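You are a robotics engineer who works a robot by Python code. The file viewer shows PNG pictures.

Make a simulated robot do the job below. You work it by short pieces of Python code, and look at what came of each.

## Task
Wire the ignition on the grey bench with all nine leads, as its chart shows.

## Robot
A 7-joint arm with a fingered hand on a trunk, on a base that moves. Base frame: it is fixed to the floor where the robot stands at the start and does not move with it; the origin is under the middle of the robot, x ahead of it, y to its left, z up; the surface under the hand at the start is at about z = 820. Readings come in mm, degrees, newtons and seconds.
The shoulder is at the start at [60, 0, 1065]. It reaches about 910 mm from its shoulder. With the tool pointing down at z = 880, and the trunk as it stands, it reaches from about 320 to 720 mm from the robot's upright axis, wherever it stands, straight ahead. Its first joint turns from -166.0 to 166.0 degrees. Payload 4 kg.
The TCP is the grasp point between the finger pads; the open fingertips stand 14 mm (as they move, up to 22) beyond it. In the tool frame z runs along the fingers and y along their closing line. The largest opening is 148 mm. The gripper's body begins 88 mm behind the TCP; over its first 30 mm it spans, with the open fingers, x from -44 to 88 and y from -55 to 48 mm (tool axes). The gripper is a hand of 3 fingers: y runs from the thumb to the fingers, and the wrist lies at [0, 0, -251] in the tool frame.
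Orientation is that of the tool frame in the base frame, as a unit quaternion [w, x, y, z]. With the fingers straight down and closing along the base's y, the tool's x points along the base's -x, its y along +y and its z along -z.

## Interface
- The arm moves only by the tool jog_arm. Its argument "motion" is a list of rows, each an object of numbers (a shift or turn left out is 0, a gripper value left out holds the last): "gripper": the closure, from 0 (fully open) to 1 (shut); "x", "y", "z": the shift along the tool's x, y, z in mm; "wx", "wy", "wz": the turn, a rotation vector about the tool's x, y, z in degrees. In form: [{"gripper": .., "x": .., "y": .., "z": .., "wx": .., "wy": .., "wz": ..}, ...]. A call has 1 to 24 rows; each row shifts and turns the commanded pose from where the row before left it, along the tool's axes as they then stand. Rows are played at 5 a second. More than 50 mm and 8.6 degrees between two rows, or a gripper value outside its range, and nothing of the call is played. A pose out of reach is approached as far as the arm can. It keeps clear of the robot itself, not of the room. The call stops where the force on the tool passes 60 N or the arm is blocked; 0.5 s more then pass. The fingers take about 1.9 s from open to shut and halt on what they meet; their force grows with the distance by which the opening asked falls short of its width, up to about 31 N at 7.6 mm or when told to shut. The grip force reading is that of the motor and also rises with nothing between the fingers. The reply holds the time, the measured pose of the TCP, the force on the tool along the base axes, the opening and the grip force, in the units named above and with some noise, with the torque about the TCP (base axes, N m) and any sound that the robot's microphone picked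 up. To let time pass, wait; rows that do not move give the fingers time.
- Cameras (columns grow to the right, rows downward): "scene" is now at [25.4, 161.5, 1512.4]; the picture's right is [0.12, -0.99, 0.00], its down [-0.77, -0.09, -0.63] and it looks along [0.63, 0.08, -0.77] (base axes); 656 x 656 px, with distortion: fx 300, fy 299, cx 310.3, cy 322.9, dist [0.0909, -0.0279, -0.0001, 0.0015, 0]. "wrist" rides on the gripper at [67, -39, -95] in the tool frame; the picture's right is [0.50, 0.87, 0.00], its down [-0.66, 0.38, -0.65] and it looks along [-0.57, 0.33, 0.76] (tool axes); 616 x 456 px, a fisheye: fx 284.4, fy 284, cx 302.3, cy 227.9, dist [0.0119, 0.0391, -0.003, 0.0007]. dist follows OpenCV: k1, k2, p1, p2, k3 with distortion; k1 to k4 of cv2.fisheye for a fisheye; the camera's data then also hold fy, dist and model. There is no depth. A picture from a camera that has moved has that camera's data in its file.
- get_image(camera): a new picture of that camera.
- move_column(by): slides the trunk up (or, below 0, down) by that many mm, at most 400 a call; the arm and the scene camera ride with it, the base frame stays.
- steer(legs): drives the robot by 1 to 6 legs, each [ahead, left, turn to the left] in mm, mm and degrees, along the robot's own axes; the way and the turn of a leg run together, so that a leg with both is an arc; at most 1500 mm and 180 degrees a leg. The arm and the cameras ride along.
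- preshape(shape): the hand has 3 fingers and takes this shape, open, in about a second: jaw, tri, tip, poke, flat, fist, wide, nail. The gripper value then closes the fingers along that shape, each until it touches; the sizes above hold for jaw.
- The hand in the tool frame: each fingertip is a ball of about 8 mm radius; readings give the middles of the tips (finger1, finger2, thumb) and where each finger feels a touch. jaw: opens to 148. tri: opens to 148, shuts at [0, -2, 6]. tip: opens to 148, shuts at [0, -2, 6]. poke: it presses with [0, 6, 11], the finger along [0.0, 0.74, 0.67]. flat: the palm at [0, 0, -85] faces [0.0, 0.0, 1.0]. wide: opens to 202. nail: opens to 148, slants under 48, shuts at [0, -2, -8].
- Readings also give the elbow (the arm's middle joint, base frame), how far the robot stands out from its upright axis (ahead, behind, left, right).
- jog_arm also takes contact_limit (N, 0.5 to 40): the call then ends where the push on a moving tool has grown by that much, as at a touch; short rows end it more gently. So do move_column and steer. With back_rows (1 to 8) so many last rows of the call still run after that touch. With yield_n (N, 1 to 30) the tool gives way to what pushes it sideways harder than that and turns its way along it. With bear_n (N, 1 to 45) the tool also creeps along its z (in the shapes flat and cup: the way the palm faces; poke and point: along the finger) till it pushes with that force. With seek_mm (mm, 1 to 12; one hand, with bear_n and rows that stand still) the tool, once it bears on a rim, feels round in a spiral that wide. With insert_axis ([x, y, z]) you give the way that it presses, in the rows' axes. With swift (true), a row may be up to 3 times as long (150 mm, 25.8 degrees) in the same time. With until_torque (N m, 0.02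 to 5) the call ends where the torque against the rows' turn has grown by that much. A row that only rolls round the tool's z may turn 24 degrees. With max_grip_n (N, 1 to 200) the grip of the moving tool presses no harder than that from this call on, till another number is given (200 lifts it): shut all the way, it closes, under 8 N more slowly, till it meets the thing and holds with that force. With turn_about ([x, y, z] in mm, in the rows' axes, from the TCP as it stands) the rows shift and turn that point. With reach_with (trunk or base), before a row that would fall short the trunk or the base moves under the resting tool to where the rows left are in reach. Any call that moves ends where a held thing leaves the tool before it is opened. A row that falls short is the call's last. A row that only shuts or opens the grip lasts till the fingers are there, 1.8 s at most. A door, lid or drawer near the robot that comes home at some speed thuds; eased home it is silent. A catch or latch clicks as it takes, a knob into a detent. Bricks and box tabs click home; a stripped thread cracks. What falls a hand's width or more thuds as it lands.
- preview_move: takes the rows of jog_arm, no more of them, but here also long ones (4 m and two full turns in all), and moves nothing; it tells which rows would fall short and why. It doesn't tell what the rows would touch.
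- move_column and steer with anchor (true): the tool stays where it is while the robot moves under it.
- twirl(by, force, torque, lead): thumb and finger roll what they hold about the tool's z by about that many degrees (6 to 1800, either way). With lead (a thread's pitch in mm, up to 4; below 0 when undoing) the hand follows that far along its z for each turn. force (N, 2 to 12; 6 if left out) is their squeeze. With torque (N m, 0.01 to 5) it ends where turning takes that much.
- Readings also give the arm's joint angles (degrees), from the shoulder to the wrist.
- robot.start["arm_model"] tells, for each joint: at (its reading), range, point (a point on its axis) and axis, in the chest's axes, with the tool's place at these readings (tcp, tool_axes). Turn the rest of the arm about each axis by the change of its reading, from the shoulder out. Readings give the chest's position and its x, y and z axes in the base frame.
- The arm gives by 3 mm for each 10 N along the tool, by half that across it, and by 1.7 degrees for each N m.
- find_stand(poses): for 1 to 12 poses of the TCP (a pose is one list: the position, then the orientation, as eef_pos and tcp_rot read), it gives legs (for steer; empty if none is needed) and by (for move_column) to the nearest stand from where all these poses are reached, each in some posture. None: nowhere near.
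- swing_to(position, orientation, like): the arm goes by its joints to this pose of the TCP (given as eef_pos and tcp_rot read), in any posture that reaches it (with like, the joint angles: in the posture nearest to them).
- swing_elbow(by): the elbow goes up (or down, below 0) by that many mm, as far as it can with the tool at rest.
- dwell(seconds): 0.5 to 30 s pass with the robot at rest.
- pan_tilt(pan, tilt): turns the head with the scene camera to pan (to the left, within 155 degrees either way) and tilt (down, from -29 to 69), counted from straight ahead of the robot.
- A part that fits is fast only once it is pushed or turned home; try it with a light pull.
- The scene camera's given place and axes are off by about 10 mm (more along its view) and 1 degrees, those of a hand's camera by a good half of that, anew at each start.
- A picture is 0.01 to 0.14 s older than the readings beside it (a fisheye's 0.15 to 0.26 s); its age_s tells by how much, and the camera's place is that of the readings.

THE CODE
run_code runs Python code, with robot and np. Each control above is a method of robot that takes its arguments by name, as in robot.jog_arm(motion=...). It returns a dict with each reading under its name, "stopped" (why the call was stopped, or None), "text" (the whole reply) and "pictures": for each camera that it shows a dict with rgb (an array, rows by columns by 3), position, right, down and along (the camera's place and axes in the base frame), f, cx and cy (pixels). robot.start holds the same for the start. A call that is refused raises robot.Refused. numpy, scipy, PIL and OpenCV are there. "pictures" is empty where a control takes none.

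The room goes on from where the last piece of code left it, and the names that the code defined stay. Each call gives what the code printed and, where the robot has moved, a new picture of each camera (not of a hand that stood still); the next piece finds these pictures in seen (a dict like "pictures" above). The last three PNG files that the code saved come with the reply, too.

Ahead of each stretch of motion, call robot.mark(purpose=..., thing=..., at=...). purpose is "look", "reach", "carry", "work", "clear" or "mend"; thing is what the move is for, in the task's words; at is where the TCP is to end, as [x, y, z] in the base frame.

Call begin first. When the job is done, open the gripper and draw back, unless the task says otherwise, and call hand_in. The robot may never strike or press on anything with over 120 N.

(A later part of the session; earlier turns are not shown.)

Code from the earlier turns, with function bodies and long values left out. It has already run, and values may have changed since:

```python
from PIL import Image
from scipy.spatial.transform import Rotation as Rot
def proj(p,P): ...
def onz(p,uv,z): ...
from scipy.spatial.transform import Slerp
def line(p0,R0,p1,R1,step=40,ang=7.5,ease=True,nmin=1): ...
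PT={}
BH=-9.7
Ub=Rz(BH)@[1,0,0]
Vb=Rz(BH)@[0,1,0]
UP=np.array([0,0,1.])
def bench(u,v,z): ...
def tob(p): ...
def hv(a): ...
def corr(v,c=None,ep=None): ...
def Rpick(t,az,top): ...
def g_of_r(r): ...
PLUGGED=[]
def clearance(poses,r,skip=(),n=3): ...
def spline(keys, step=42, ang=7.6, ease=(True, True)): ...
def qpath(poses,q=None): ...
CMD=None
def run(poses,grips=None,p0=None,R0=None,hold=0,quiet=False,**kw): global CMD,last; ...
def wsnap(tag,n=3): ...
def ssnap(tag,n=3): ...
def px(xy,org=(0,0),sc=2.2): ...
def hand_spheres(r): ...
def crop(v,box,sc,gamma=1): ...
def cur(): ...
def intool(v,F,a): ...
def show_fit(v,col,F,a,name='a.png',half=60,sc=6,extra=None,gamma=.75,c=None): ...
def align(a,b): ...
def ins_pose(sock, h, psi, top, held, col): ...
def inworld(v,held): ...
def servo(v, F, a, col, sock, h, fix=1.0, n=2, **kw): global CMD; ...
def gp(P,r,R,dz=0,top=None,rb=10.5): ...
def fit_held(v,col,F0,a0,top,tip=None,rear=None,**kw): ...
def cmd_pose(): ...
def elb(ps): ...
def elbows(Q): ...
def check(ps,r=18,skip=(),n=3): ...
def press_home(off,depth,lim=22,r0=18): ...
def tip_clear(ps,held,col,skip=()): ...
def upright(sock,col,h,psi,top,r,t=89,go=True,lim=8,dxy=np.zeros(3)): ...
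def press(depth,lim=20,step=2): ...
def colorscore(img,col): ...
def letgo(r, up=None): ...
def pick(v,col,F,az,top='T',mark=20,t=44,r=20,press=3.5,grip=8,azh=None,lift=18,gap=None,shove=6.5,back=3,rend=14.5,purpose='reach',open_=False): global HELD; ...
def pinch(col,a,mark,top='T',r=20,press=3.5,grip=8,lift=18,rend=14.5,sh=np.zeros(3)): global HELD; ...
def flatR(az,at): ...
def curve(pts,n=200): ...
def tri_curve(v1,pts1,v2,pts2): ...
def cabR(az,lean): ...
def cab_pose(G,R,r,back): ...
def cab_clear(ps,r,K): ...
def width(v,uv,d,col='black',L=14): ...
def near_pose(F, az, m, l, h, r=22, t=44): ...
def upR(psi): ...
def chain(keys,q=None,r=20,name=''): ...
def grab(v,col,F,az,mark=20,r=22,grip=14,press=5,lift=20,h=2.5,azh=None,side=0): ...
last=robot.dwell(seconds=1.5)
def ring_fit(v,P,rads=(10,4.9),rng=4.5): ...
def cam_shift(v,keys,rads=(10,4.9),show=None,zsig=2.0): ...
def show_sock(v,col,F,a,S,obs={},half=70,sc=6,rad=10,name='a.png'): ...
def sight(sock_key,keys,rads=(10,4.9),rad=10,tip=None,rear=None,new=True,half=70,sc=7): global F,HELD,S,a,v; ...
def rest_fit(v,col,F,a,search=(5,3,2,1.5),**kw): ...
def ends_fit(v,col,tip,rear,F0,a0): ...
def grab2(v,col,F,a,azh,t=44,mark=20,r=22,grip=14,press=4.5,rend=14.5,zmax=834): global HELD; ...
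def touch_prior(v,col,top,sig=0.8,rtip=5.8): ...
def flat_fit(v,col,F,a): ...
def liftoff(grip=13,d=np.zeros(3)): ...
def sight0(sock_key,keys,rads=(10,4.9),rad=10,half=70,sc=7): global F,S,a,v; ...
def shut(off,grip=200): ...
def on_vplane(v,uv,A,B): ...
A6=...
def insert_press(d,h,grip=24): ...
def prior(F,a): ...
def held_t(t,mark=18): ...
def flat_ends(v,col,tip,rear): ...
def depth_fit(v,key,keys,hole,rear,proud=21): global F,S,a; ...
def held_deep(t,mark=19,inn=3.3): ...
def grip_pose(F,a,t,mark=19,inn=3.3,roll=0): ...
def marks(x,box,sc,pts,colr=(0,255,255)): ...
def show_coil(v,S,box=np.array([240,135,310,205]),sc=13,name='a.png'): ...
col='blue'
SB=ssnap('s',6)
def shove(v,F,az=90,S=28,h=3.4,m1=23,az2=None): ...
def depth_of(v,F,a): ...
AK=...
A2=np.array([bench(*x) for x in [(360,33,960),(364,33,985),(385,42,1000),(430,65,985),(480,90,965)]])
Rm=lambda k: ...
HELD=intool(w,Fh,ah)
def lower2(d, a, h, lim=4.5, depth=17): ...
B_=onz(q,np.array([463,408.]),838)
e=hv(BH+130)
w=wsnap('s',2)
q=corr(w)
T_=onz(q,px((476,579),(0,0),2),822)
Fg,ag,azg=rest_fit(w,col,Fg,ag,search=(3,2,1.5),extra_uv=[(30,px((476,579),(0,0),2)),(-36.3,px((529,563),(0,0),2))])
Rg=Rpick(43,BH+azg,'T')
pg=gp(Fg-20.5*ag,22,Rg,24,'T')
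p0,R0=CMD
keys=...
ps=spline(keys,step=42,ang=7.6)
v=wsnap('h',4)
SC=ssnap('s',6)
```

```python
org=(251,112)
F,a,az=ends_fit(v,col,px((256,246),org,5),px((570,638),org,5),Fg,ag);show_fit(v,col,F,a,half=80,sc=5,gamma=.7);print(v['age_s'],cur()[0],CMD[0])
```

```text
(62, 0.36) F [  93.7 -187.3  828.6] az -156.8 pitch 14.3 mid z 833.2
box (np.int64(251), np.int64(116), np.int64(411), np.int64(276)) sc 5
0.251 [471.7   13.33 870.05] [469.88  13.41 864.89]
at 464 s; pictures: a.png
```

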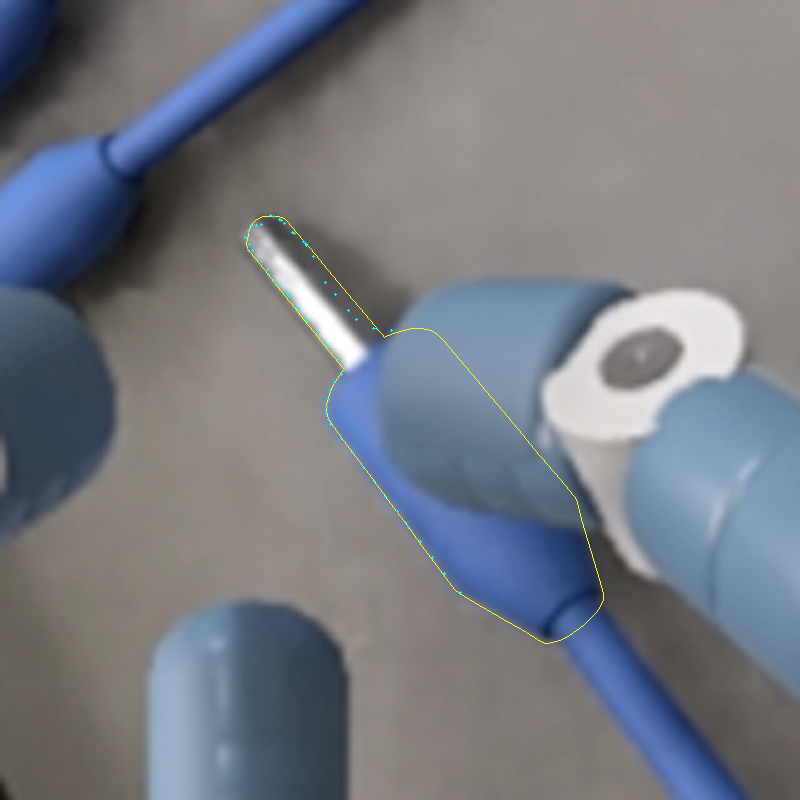

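```python
print(tob(F),a,az,col,PLUGGED)
print(cur())
```

```text
[  93.7  -187.31  828.55] [-0.94 -0.23 -0.25] -156.8238276996542 blue ['plus', 'v12', 'pts', 'minus', 'c6', 'z6', 'c3', 'z3', 'c2', 'z2', 'c0', 'coil', 'c4']
(array([471.7 ,  13.33, 870.05]), array([[-0.19,  0.71, -0.68],
       [ 0.98,  0.13, -0.13],
       [-0.  , -0.69, -0.72]]))
at 464 s; pictures: none, as the robot has not moved
```

```python
s=ssnap('s_now',3)
Image.fromarray(crop(s,(130,130,560,500),3,0.8)).save('a.png')
Image.fromarray(crop(v,(0,0,616,456),2,0.8)).save('b.png')
```

```text
at 464 s; pictures: a.png, b.png
```

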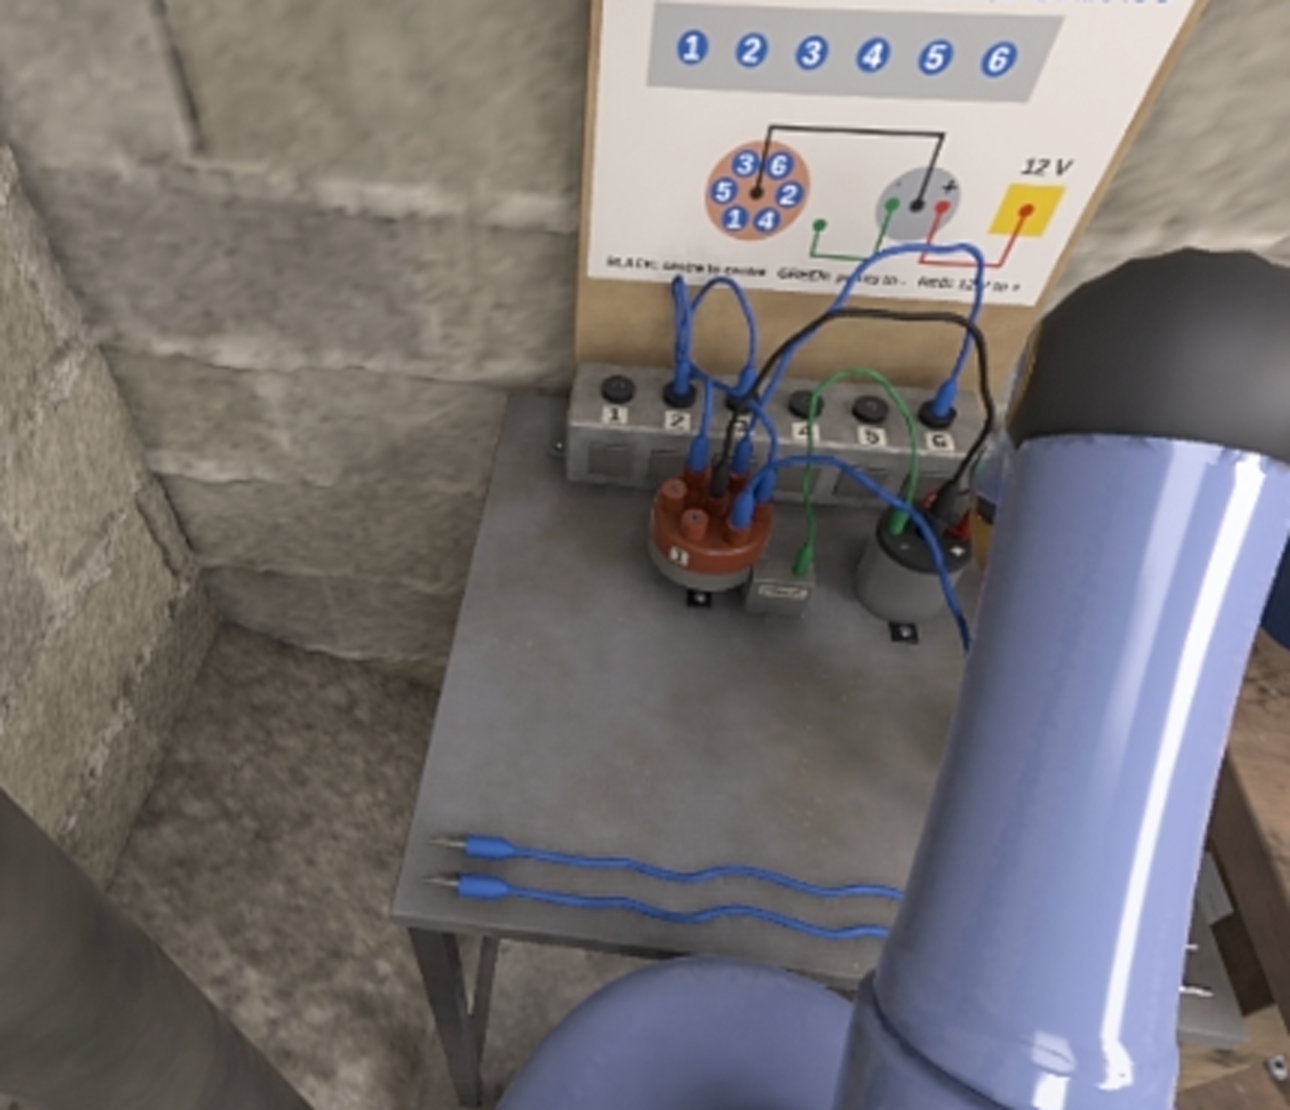

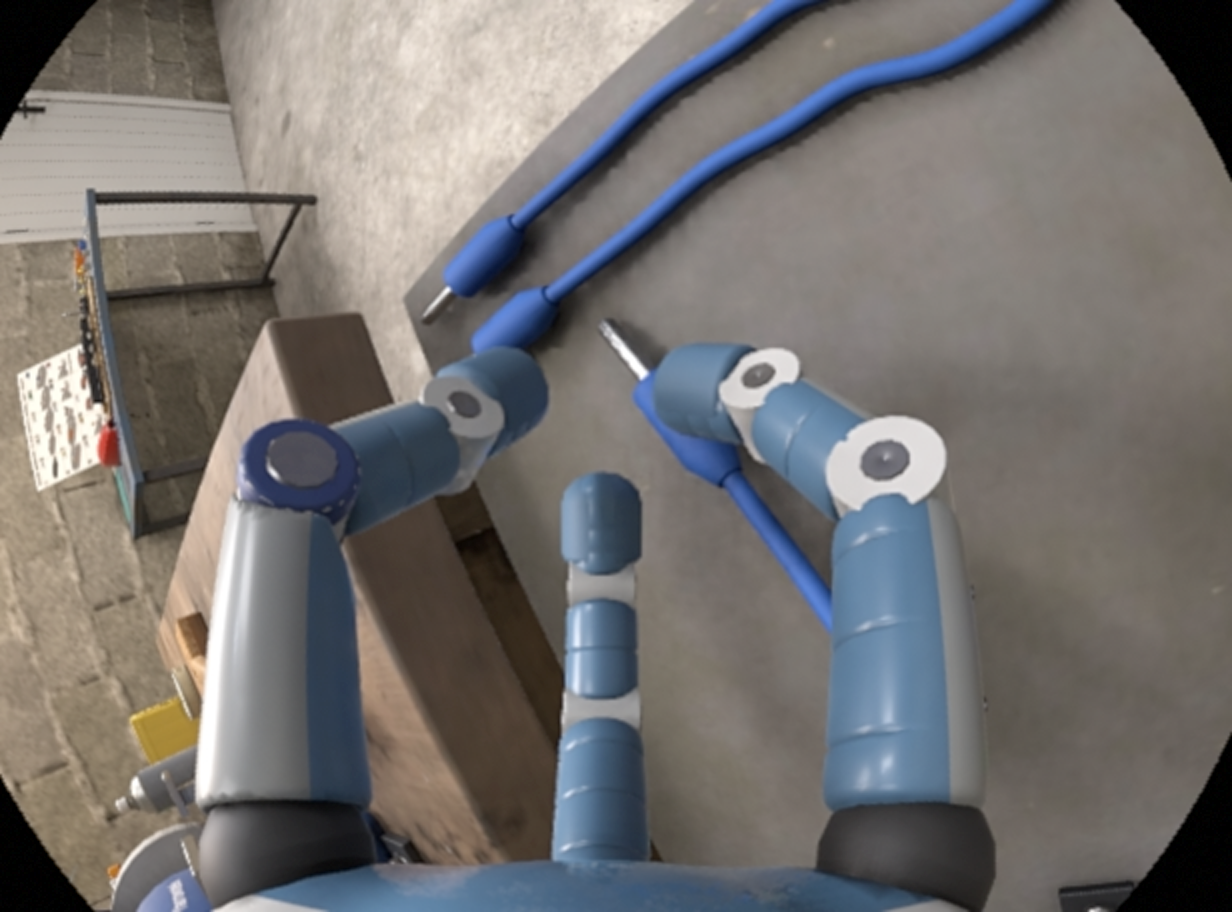

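```python
robot.mark(purpose='reach',thing='blue lead 4, free plug',at=list(F-20.5*a))
w=grab2(v,col,F,a,az,t=43,mark=20.5,press=3.5,rend=15,grip=15)
print(last.get('touch'),last['finger_force'])
```

```text
touch True [0.4, 0.8, 1.3] [[15.1, 13.5, 15.4], [-15.1, 13.9, 15.2], None] [array([ 103.3, -161.4,  829.3]), array([ 117.5, -197.1,  827.8]), array([  88.7, -188.5,  851.8])]
shut [-0.5, 0.2, 0.2] 15.0 [[6.7, 3.1, 2.7], [-7.8, 5.2, 3.5], [0.2, -7.0, 5.2]] [array([ 104.2, -170.6,  831.7]), array([ 114.2, -193. ,  831.3]), array([  97.6, -186. ,  843.5])]
box (np.int64(217), np.int64(123), np.int64(377), np.int64(283)) sc 5
[[6.7, 3.1, 2.7], [-7.8, 5.2, 3.5], [0.2, -7.0, 5.2]] 15.0
at 468 s; pictures: scene, wrist, a.png
```

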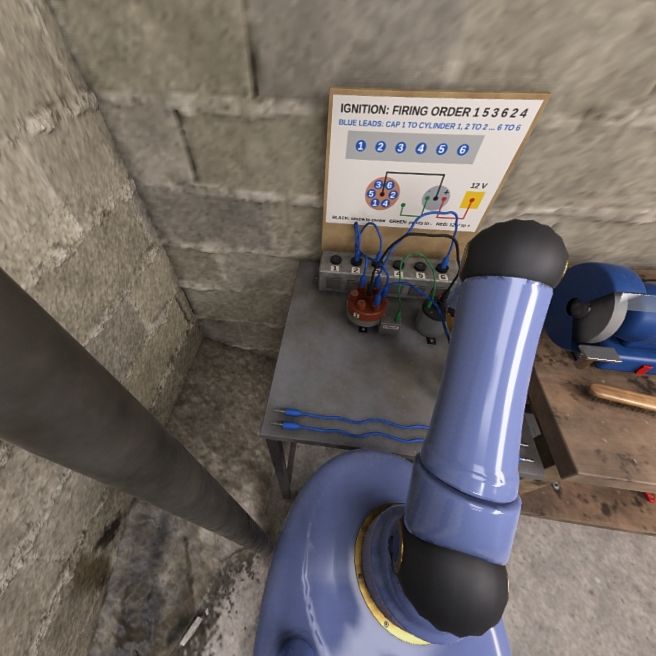

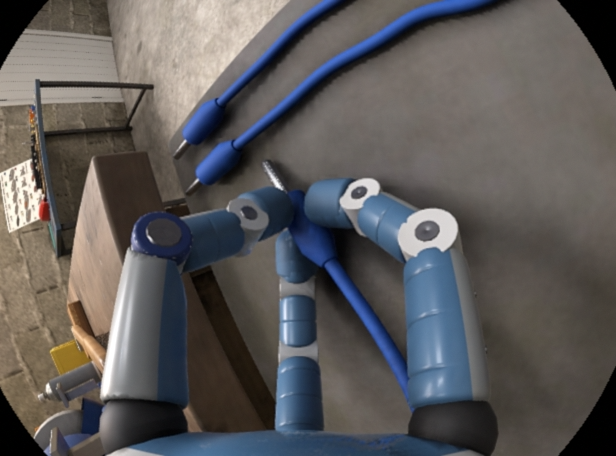

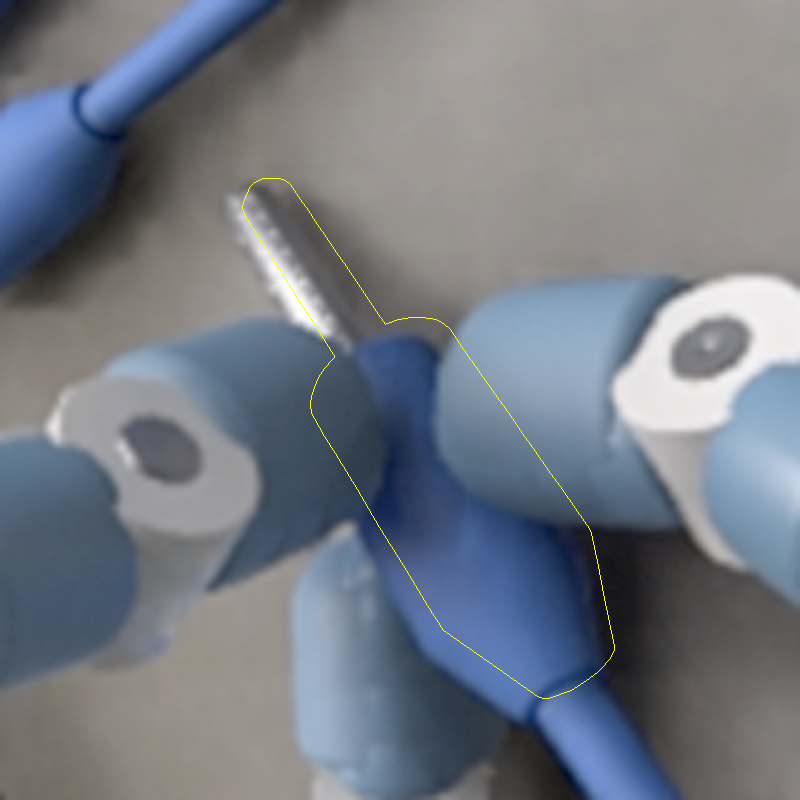

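```python
robot.mark(purpose='carry',thing='blue lead 4, free plug',at=list(PT['z4']+[0,0,60]))
w=liftoff(15,6*Ub+6*Vb)
print(last.get('touch'),last['finger_force'],last['force'])
Image.fromarray(crop(w,(210,121,370,281),5,.6)).save('b.png')
```

```text
t 469.1 stop None p [476.9  19.1 866.7] F [-0.4, -0.6, 0.4] M [0.04, -0.01, -0.01] w 21.8 ff 15.4 tips [[12.6, 4.4, 3.7], [-13.2, 6.5, 3.1], [0.2, -12.7, 3.1]] q [6, 43, -11, 102, -19, 72, -28] {'touch': [[7.4, 5.1, 3.1], [-8.2, 5.9, 2.4], [0.2, -7.2, 5.8]]}
   err [-0.3  0.3 -0.3] [-0.04 -0.05  0.07]
box (np.int64(210), np.int64(121), np.int64(370), np.int64(281)) sc 5
[[7.4, 5.1, 3.1], [-8.2, 5.9, 2.4], [0.2, -7.2, 5.8]] 15.4 [-0.4, -0.6, 0.4]
at 469 s; pictures: scene, wrist, a.png, b.png
```

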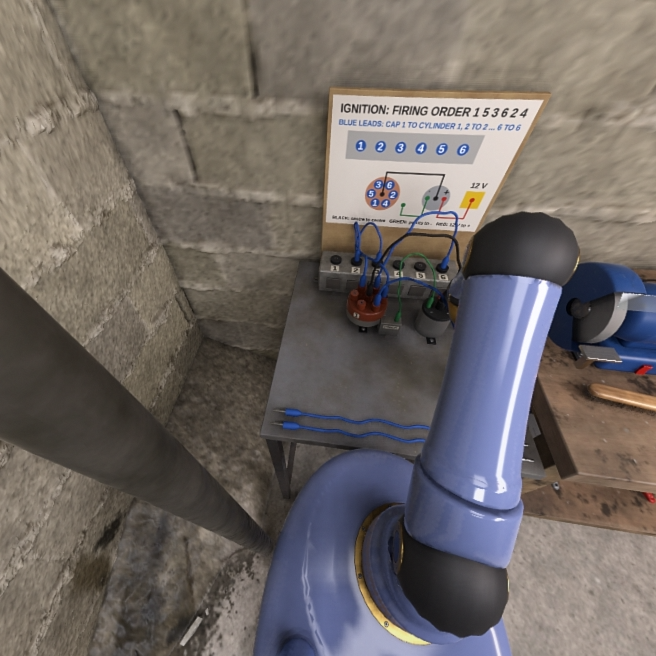

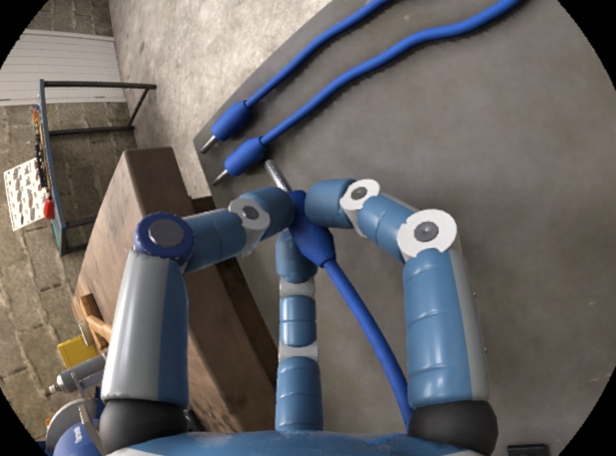

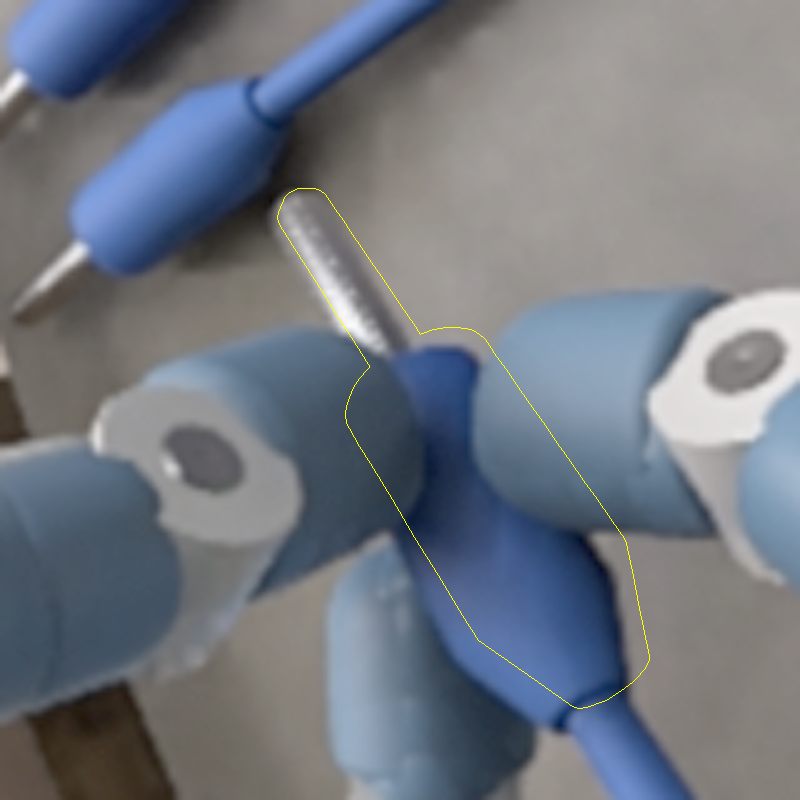

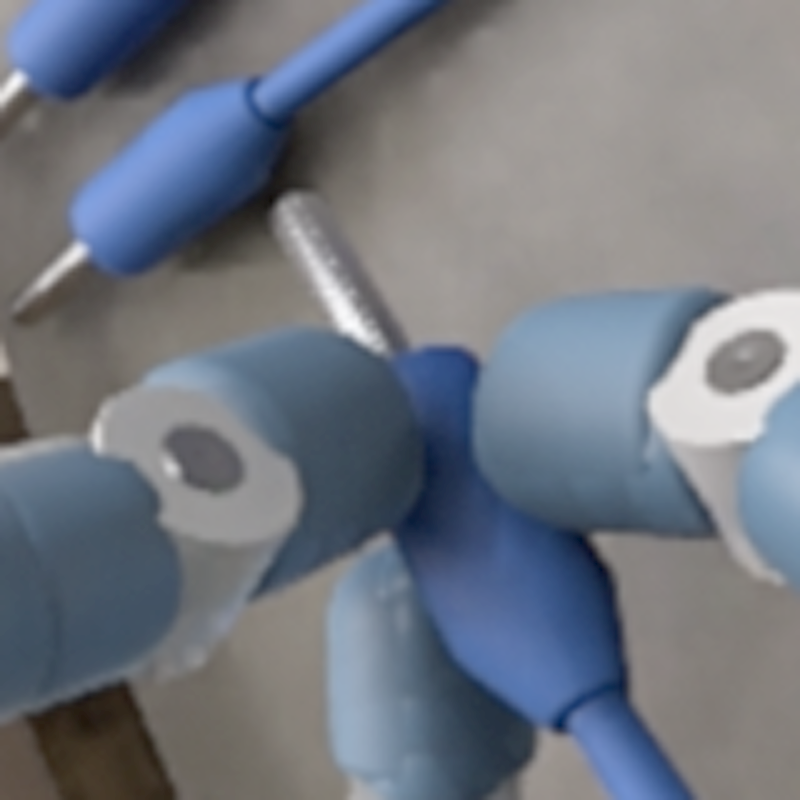

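```python
v=w
F,a=fit_held(v,col,*inworld(v,HELD),'T',tip=px((298,210),(210,121),5),rear=px((592,703),(210,121),5));HELD=intool(v,F,a);print(depth_of(v,F,a))
show_fit(v,col,F,a,half=80,sc=5,gamma=.6,c=np.array([290,201]))
print('AK',np.array([tob(p) for p in AK]).round(0));print('A6',np.array([tob(p) for p in A6]).round(0));print('A2',np.array([tob(p) for p in A2]).round(0))
print(tob(PT['z4']),tob(PT['z5']),tob(PT['z1']))
for psi in (150,165,180,195,210,225):
    p,R=ins_pose(PT['z4'],16,psi,'T',HELD,col);p2,R2=ins_pose(PT['z4'],-30,psi,'T',HELD,col)
    Q=qpath([(p+[0,0,150],R),(p+[0,0,75],R),(p,R),(p2,R2)])
    print(psi,Q[-1].round(0),Q[:,-1].round(1),clearance([(p,R),(p2,R2)],14,skip=('z4',)),'A6',cab_clear([(p,R),(p2,R2)],14,A6),'AK',cab_clear([(p,R),(p2,R2)],14,AK))
```

```text
(69, 0.58) F_tool [-0.4 -5.2 16.4] t 59.9 skew -1.1 marks [15.5, 17.6, 7.7] dist [13.4, 13.0, 13.2]
2.7
box (np.int64(210), np.int64(121), np.int64(370), np.int64(281)) sc 5
AK [[ 360.   71.  960.]
 [ 361.   68. 1000.]
 [ 368.   45. 1060.]
 [ 378.   -0. 1105.]
 [ 378.  -60. 1105.]
 [ 366. -105. 1060.]
 [ 356. -114.  966.]]
A6 [[ 394.   50.  960.]
 [ 397.   45.  995.]
 [ 403.   34. 1049.]
 [ 421.    7. 1089.]
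 [ 434.  -15. 1110.]
 [ 464.  -65. 1105.]
 [ 494. -114. 1082.]
 [ 511. -143. 1010.]]
A2 [[ 360.   33.  960.]
 [ 364.   33.  985.]
 [ 385.   42. 1000.]
 [ 430.   65.  985.]
 [ 480.   90.  965.]]
[511.85 -17.49 912.58] [512.12 -79.33 912.73] [511.15 168.92 912.67]
150 [-14.  52. -18.  64.  -5.  41.  38.   0.] [0.1 0.  0.  0. ] [('well4', (-3.5, 1, 0)), ('block', (6.1, 1, 0)), ('plz3', (20.6, 1, 11))] A6 [-15.0, -14.0] AK [27.0, 7.0]
165 [ -8.  48. -12.  70.  -1.  34.  18.   0.] [0.1 0.  0.  0. ] [('well4', (-3.5, 1, 0)), ('block', (6.1, 1, 0)), ('plz3', (16.2, 1, 11))] A6 [-28.0, -28.0] AK [13.0, -15.0]
180 [-0. 47. -4. 72.  5. 31. -6.  0.] [0. 0. 0. 0.] [('well4', (-3.5, 1, 0)), ('block', (6.1, 1, 0)), ('plz3', (15.5, 1, 11))] A6 [-30.0, -18.0] AK [6.0, -27.0]
195 [  8.  48.   4.  70.  12.  34. -29.   0.] [0. 0. 0. 0.] [('well4', (-3.5, 1, 0)), ('block', (6.1, 1, 0)), ('plc6', (18.0, 1, 30))] A6 [-27.0, -5.0] AK [7.0, -25.0]
210 [ 13.  51.  10.  64.  15.  42. -49.   0.] [0.1 0.  0.  0. ] [('well4', (-3.5, 1, 0)), ('block', (6.1, 1, 0)), ('plz3', (24.6, 1, 11))] A6 [-29.0, -1.0] AK [17.0, -11.0]
225 [ 11.  79.  12.   6.  12.  83. -57.  26.] [12.8  8.7 20.8 25.7] [('well4', (-3.5, 1, 0)), ('block', (6.1, 1, 0)), ('well5', (24.9, 1, 2))] A6 [-34.0, -5.0] AK [33.0, 12.0]
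at 469 s; pictures: a.png
```

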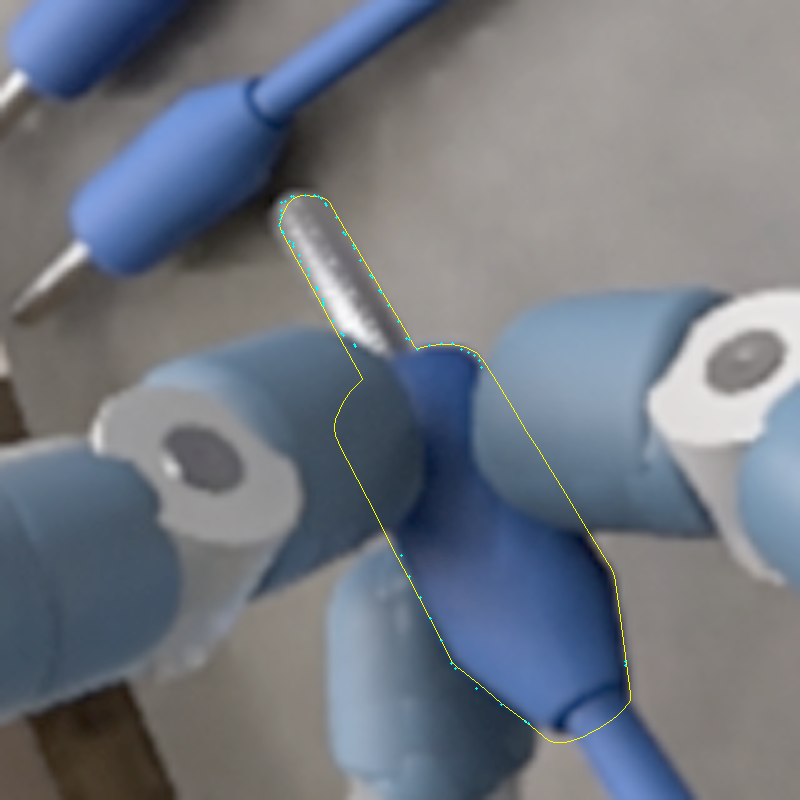

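```python
p0,R0=CMD
psi=186
pe,Re=ins_pose(PT['z4'],75,psi,'T',HELD,col)
def Rm(k,Ra,Rb): return Slerp([0,1],Rot.from_matrix([Ra,Rb]))(k).as_matrix()
keys=[(p0,R0),(bench(150,-150,960),Rm(.35,R0,Re)),(bench(200,-100,1090),Rm(.8,R0,Re)),(bench(290,-45,1200),Re),(bench(410,-20,1215),Re),(bench(510,-14,1170),Re),(bench(532,-14,1110),Re),(pe+10*Ub,Re)]
ps=spline(keys,step=42,ang=7.8);check(ps,14)
print('A6',cab_clear(ps,14,A6));print('AK',cab_clear(ps,14,AK))
print('dist',[int(np.linalg.norm(p+R@(HELD[0]-36*HELD[1])-PT['c4']-[0,0,36])) for p,R in ps])
print(qpath(ps)[:,[3,7]].round(0).T)
S_=hand_spheres(14);P_=S_[:,:3]@Re.T+pe
print(np.c_[np.array([tob(x) for x in P_]),S_[:,3]].round(0))
```

```text
n 22 q end [  3.  44.  -0.  58.   6.  48. -12.   0.] qmin [  3.  -4. -11.  27. -18.  48. -31.] qmax [ 11.  50.  -0. 112.   8.  75. -10.   0.] pole min 307.0 end 392.0 elbow [ 463.  194. 1283.]
[('board', (28.1, 19, 16)), ('table', (44.3, 0, 8)), ('plcoil', (82.1, 0, 28))]
A6 [146.0, 158.0, 178.0, 205.0, 228.0, 233.0, 225.0, 219.0, 212.0, 195.0, 179.0, 160.0, 134.0, 112.0, 94.0, 78.0, 67.0, 58.0, 29.0, 12.0, -7.0, -19.0]
AK [52.0, 78.0, 109.0, 135.0, 147.0, 152.0, 154.0, 153.0, 144.0, 135.0, 126.0, 115.0, 99.0, 86.0, 85.0, 94.0, 91.0, 86.0, 79.0, 70.0, 50.0, 34.0]
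dist [299, 282, 267, 254, 245, 239, 238, 240, 245, 254, 266, 277, 280, 285, 293, 301, 304, 302, 288, 266, 240, 226]
[[103. 105. 107. 108. 109. 110. 111. 112. 109. 105. 100.  95.  87.  77.  66.  54.  41.  27.  29.  40.  53.  58.]
 [  0.   0.   0.   0.   0.   0.   0.   0.   0.   0.   0.   0.   0.   0.   0.   0.   0.   0.   0.   0.   0.   0.]]
[[ 499.  -18. 1022.    8.]
 [ 490.  -19. 1028.   10.]
 [ 476.  -20. 1038.   10.]
 [ 460.  -22. 1043.   11.]
 [ 444.  -24. 1049.   13.]
 [ 439.  -24. 1063.   12.]
 [ 435.  -24. 1078.   12.]
 [ 431.  -24. 1092.   15.]
 [ 516.   -4. 1032.    8.]
 [ 513.   -0. 1042.   10.]
 [ 507.    6. 1057.   10.]
 [ 505.   16. 1071.   11.]
 [ 502.   26. 1085.   13.]
 [ 494.   22. 1096.   12.]
 [ 485.   18. 1108.   12.]
 [ 476.   14. 1120.   15.]
 [ 518.  -28. 1033.    8.]
 [ 516.  -33. 1043.   10.]
 [ 512.  -39. 1058.   10.]
 [ 512.  -49. 1072.   11.]
 [ 511.  -58. 1086.   13.]
 [ 502.  -56. 1098.   12.]
 [ 492.  -53. 1110.   12.]
 [ 483.  -51. 1121.   15.]
 [ 449.  -21. 1136.   48.]
 [ 441.  -22. 1151.   48.]
 [ 423.  -23. 1181.   40.]
 [ 408.  -24. 1207.   40.]
 [ 393.  -25. 1233.   50.]
 [ 383.  -26. 1251.   50.]
 [ 415.   47. 1099.   19.]
 [ 416.   30. 1119.   12.]]
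at 469 s; pictures: none, as the robot has not moved
```

```python
robot.mark(purpose='carry',thing='blue lead 4 to cylinder 4',at=list(ps[-1][0]))
run(ps,hold=2)
v=wsnap('z4a',3)
show_fit(v,col,*inworld(v,HELD),half=80,sc=5,gamma=.6,c=np.array([290,201]))
Image.fromarray(crop(v,(0,0,616,456),2,0.8)).save('b.png')
```

```text
t 474.0 stop None p [ 898.6  110.2 1034.6] F [0.4, 0.0, 0.5] M [0.01, 0.08, 0.04] w 16.5 ff 14.6 tips [[12.2, 3.2, 4.5], [-11.8, 5.6, 4.0], [0.2, -10.9, 3.1]] q [3, 42, 0, 61, 6, 47, -13] {'mean force': [-0.36, -0.24, 0.0], 'touch': [[6.7, 3.7, 4.0], [-7.0, 5.7, 4.0], [0.8, -4.3, 4.7]]}
   err [-4.7  3.8  0.3] [ 0.1  -0.14  0.01]
box (np.int64(210), np.int64(121), np.int64(370), np.int64(281)) sc 5
at 474 s; pictures: scene, wrist, a.png, b.png
```

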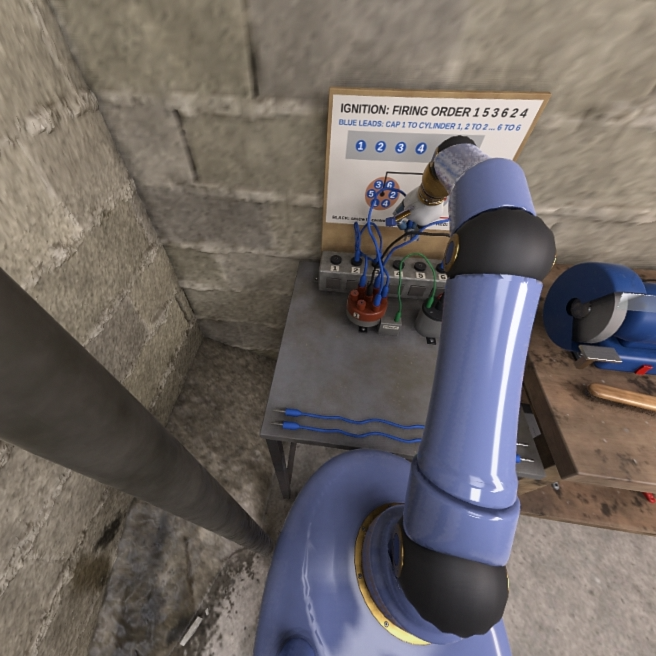

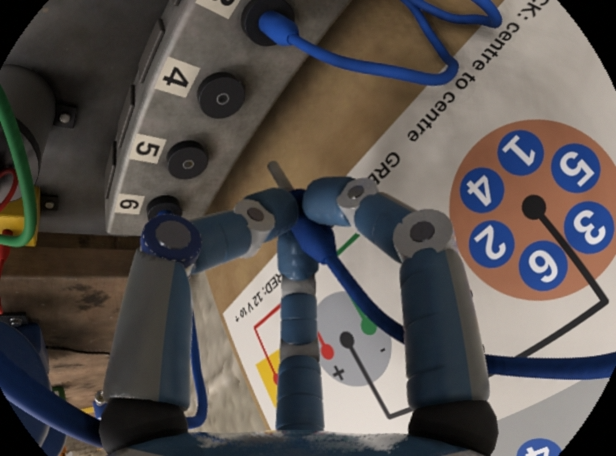

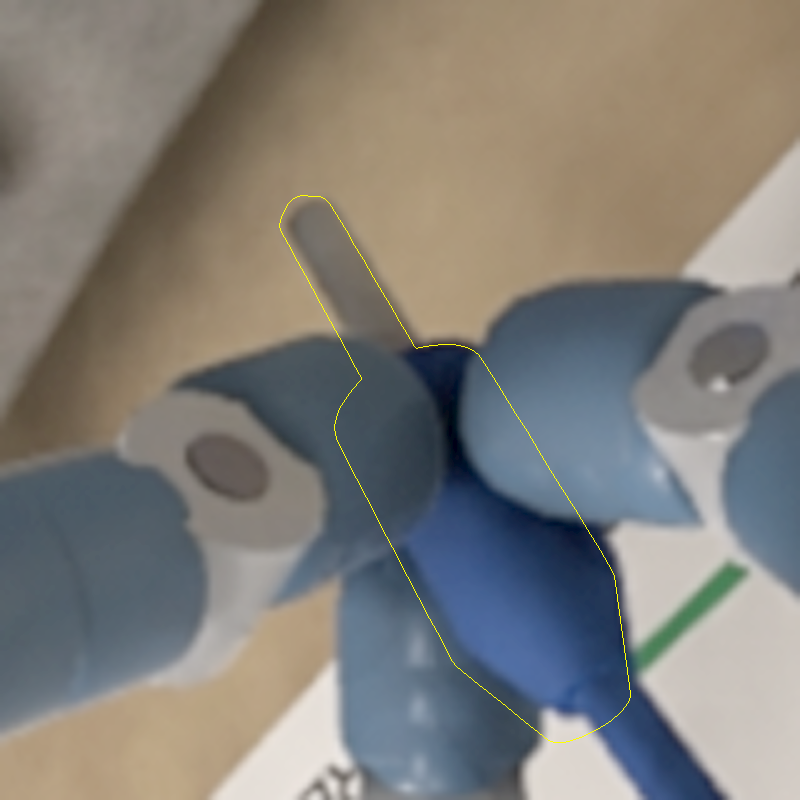

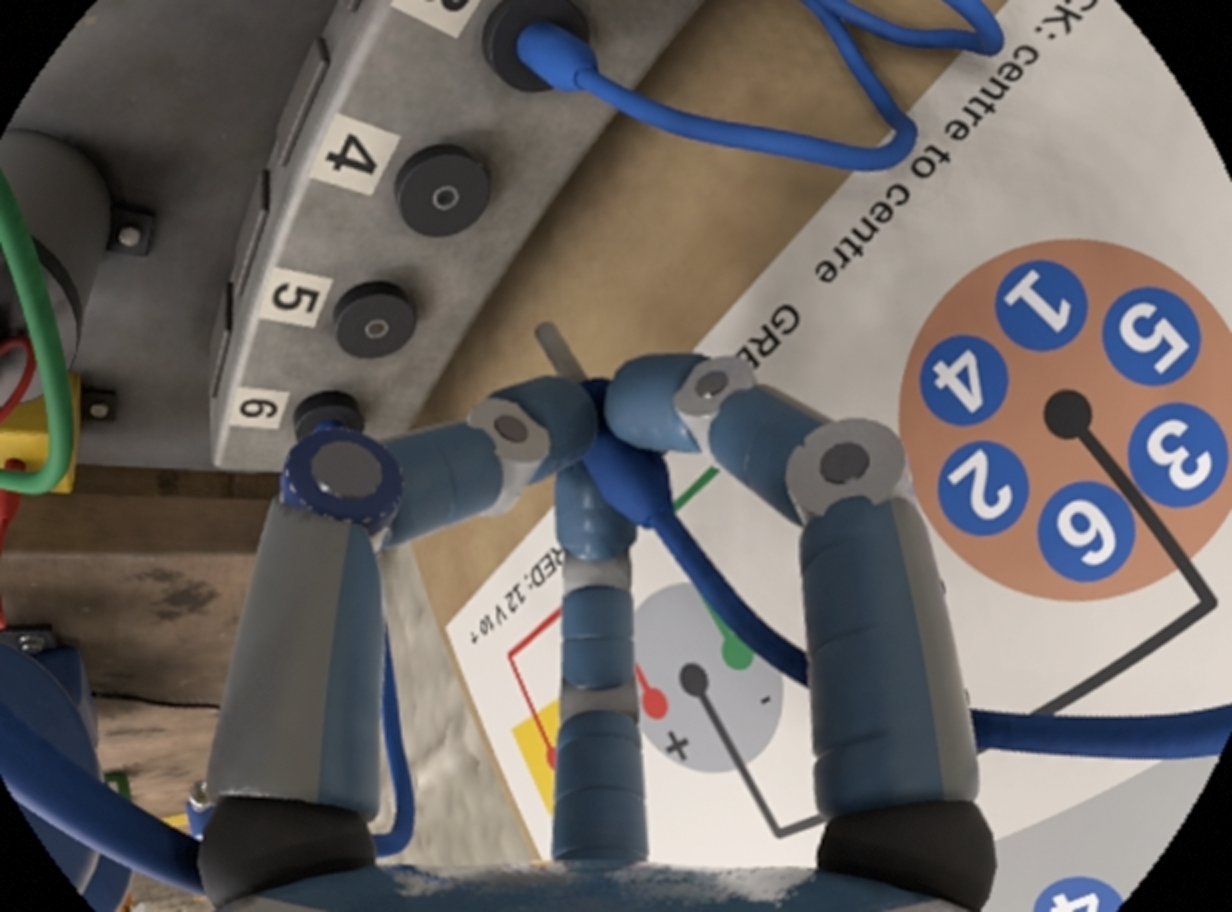

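```python
F,a=fit_held(v,col,*inworld(v,HELD),'T',tip=px((311,214),(210,121),5),rear=px((590,692),(210,121),5));HELD=intool(v,F,a);print(depth_of(v,F,a),a)
show_fit(v,col,F,a,half=80,sc=5,gamma=.6,c=np.array([290,201]))
sh,obs=cam_shift(v,['z4','z5'],(4.8,3.4));print(sh,obs)
S=onz(corr(v),obs['z4'],PT['z4'][2]+sh[2]);print(F+30*a-S)
```

```text
(73, 0.46) F_tool [-0.9 -4.3 18.3] t 61.8 skew 1.0 marks [16.0, 17.1, 10.3] dist [12.8, 11.4, 13.1]
1.0 [ 0.03 -0.04 -1.  ]
box (np.int64(210), np.int64(121), np.int64(370), np.int64(281)) sc 5
z4 [-1.9  0.3] 13.6 | z5 [-2.4  0. ] 10.5 | 
shift [-2.3  0.5  0.5] res [-0.2  0.   0.3 -0.1]
[-2.32  0.47  0.52] {'z4': array([222.35,  98.51]), 'z5': array([187.84, 164.  ])}
[10.01 -0.11 73.51]
at 474 s; pictures: a.png
```

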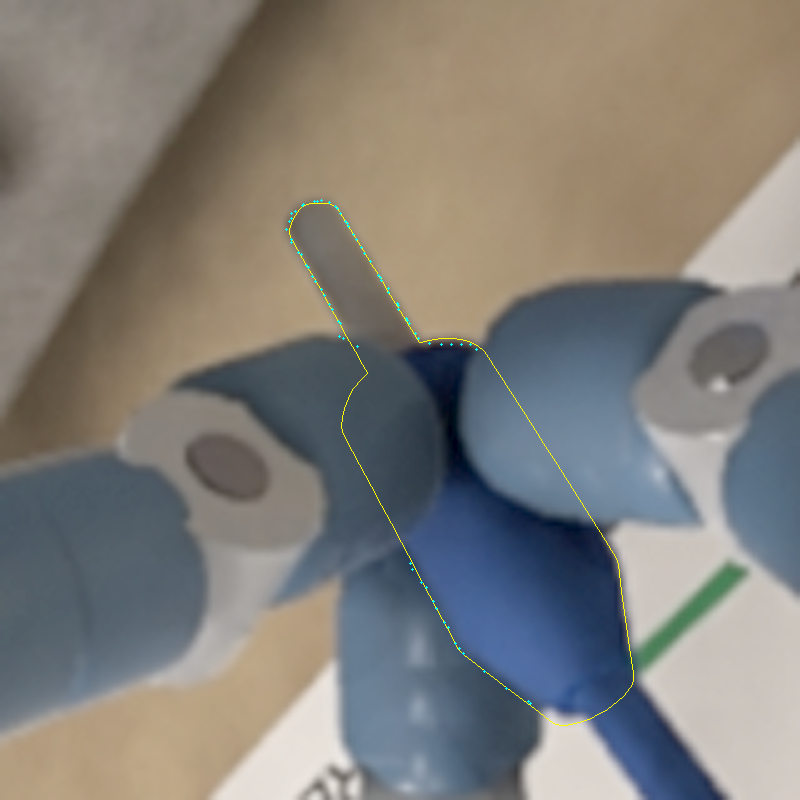

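```python
p0,R0=v['tcp'],v['R'];A=align(a,-UP);p1=S+UP*16+A@(p0-(F+30*a));R1=A@R0
ps=line(p0,R0,p1,R1,step=16,ang=4,ease=True)
run(ps,None,p0,R0,hold=2)
sight0('z4',['z4','z5'],rads=(4.8,3.4),rad=17)
```

```text
t 475.6 stop None p [893.1 106.  976.6] F [0.1, 0.0, 1.1] M [0.01, 0.02, -0.01] w 16.2 ff 15.7 tips [[12.2, 3.2, 4.5], [-11.8, 5.6, 4.0], [-0.4, -9.3, 2.6]] q [5, 45, 1, 65, 7, 42, -15] {'mean force': [0.17, 0.14, 0.33], 'touch': [[7.5, 4.2, 4.4], [-6.8, 5.6, 4.0], [0.7, -4.5, 4.8]]}
   err [ 3.  -2.5 -0.8] [-0.22 -0.16  0.17]
z4 [-1.  -0.3] 14.9 | z5 [-4.8 -4.8] 0.0 | 
shift [-6.7  4.5  8.5] res [-0.7  0.1  3.5 -0.1]
tip-S [ 7.3 -6.8  7.2] [ 0. -0. -1.]
box (np.int64(206), np.int64(102), np.int64(346), np.int64(242)) 7
at 476 s; pictures: scene, wrist, a.png
```

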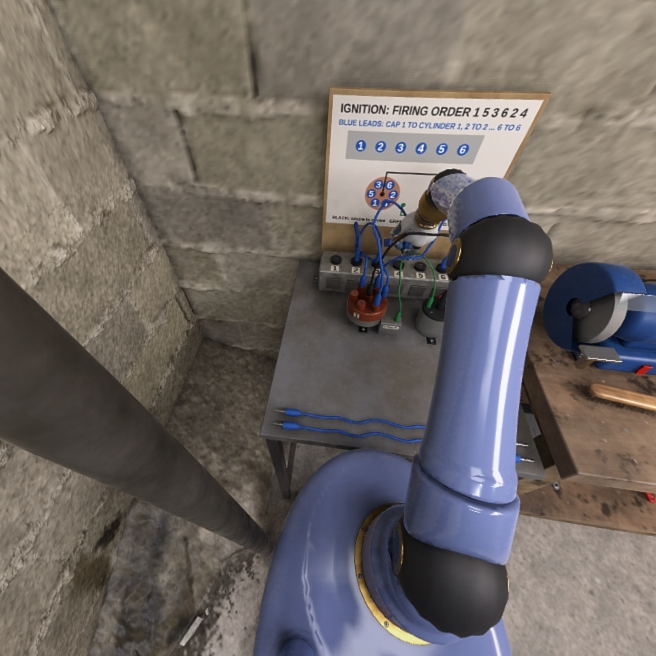

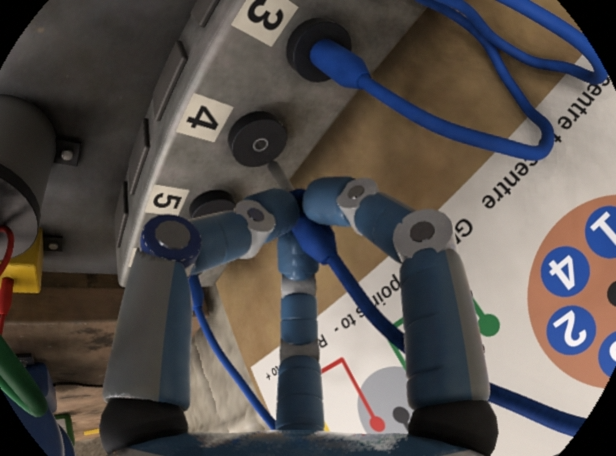

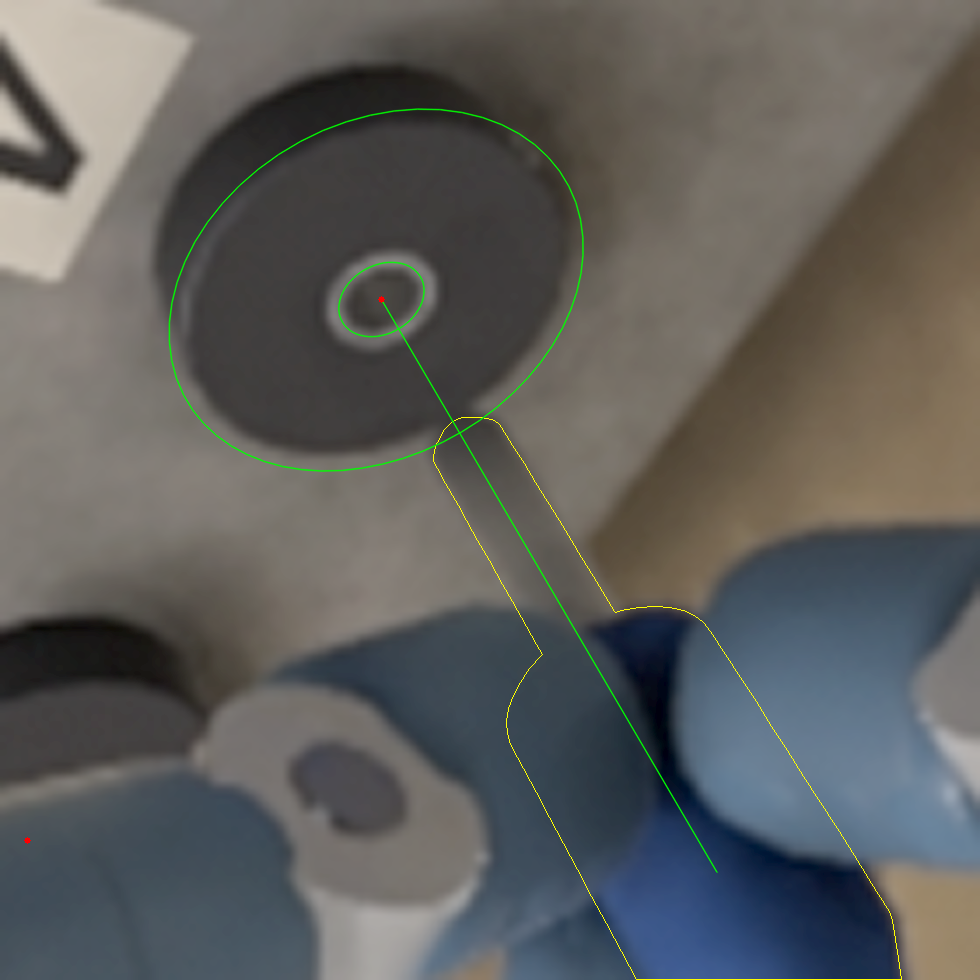

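```python
sh,obs=cam_shift(v,['z4'],(4.8,3.4));S=onz(corr(v),obs['z4'],PT['z4'][2]+0.5);print(F+30*a-S)
Image.fromarray(crop(v,(220,130,380,290),6,.5)).save('b.png')
show_fit(v,col,F,a,half=80,sc=6,gamma=.5,c=np.array([300,210]))
```

```text
z4 [-1.  -0.3] 14.9 | 
shift [-0.9 -0.4 -0.1] res [ 0. -0.]
[ 2.36 -2.14 15.28]
box (np.int64(220), np.int64(130), np.int64(380), np.int64(290)) sc 6
at 476 s; pictures: b.png, a.png
```

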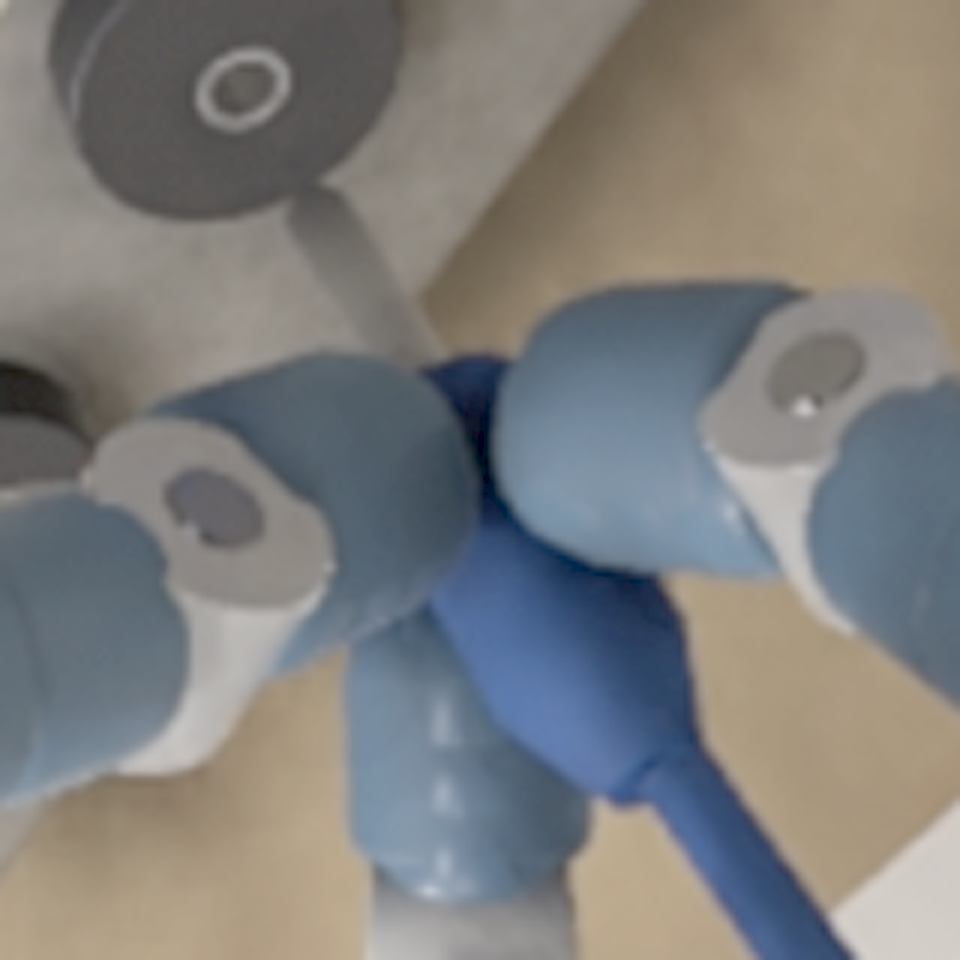

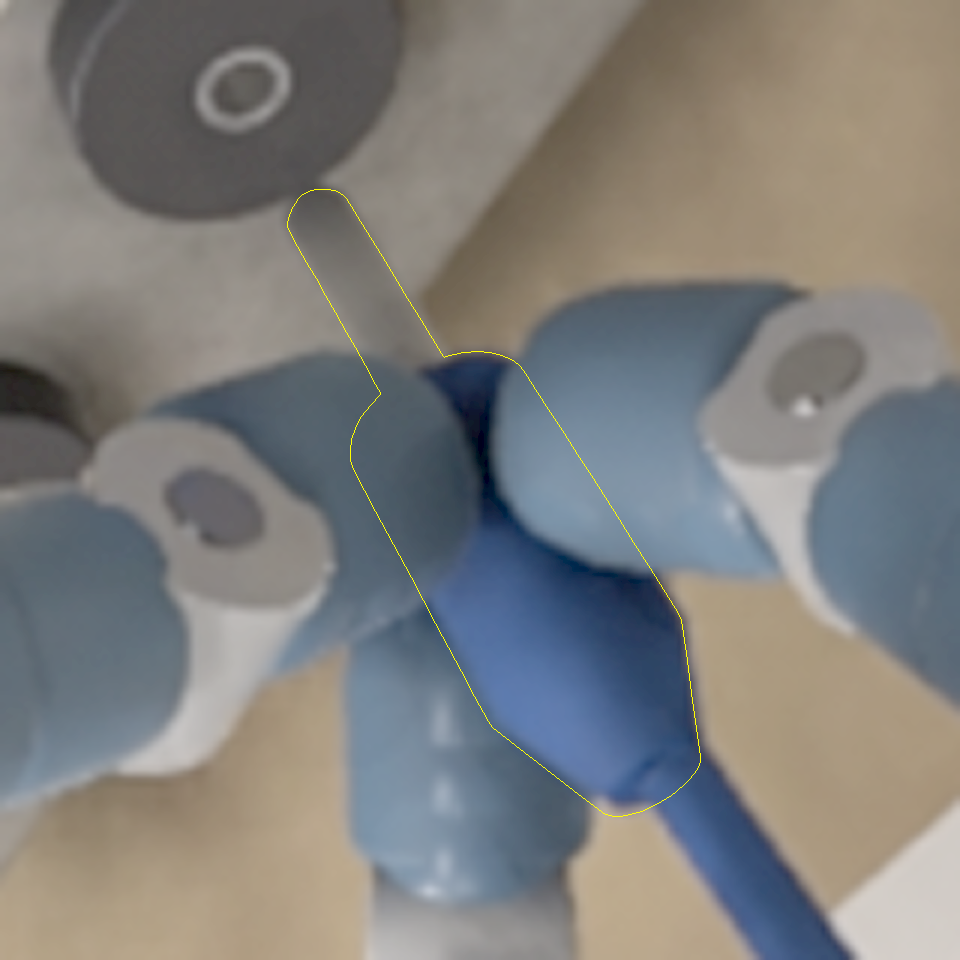

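```python
servo(v,F,a,col,S,3.5,fix=0,hold=2)
v=wsnap('s',4);sh,obs=cam_shift(v,['z4'],(4.8,3.4));F,a=inworld(v,HELD);S=onz(corr(v),obs['z4'],PT['z4'][2]+0.5);print('tip-S',(F+30*a-S).round(1),a.round(2));show_sock(v,col,F,a,S,obs,half=70,sc=7,rad=17)
```

```text
t 476.5 stop None p [892.2 107.7 965.1] F [-0.5, -0.6, 0.1] M [-0.03, 0.05, 0.02] w 16.2 ff 15.6 tips [[12.2, 3.2, 4.5], [-13.1, 6.3, 3.4], [-0.4, -9.3, 2.6]] q [5, 45, 1, 67, 7, 40, -15] {'mean force': [0.07, 0.05, -0.01], 'touch': [[7.3, 4.0, 3.6], [-7.3, 6.6, 4.7], [0.3, -5.3, 4.8]]}
   err [ 1.4 -0.5  0.3] [ 0.04 -0.13  0.01]
z4 [-0.4 -1.3] 13.0 | 
shift [-0.6 -1.2  0.2] res [ 0. -0.]
tip-S [1.  0.7 3.8] [ 0.01 -0.   -1.  ]
box (np.int64(210), np.int64(110), np.int64(350), np.int64(250)) 7
at 477 s; pictures: scene, wrist, a.png
```

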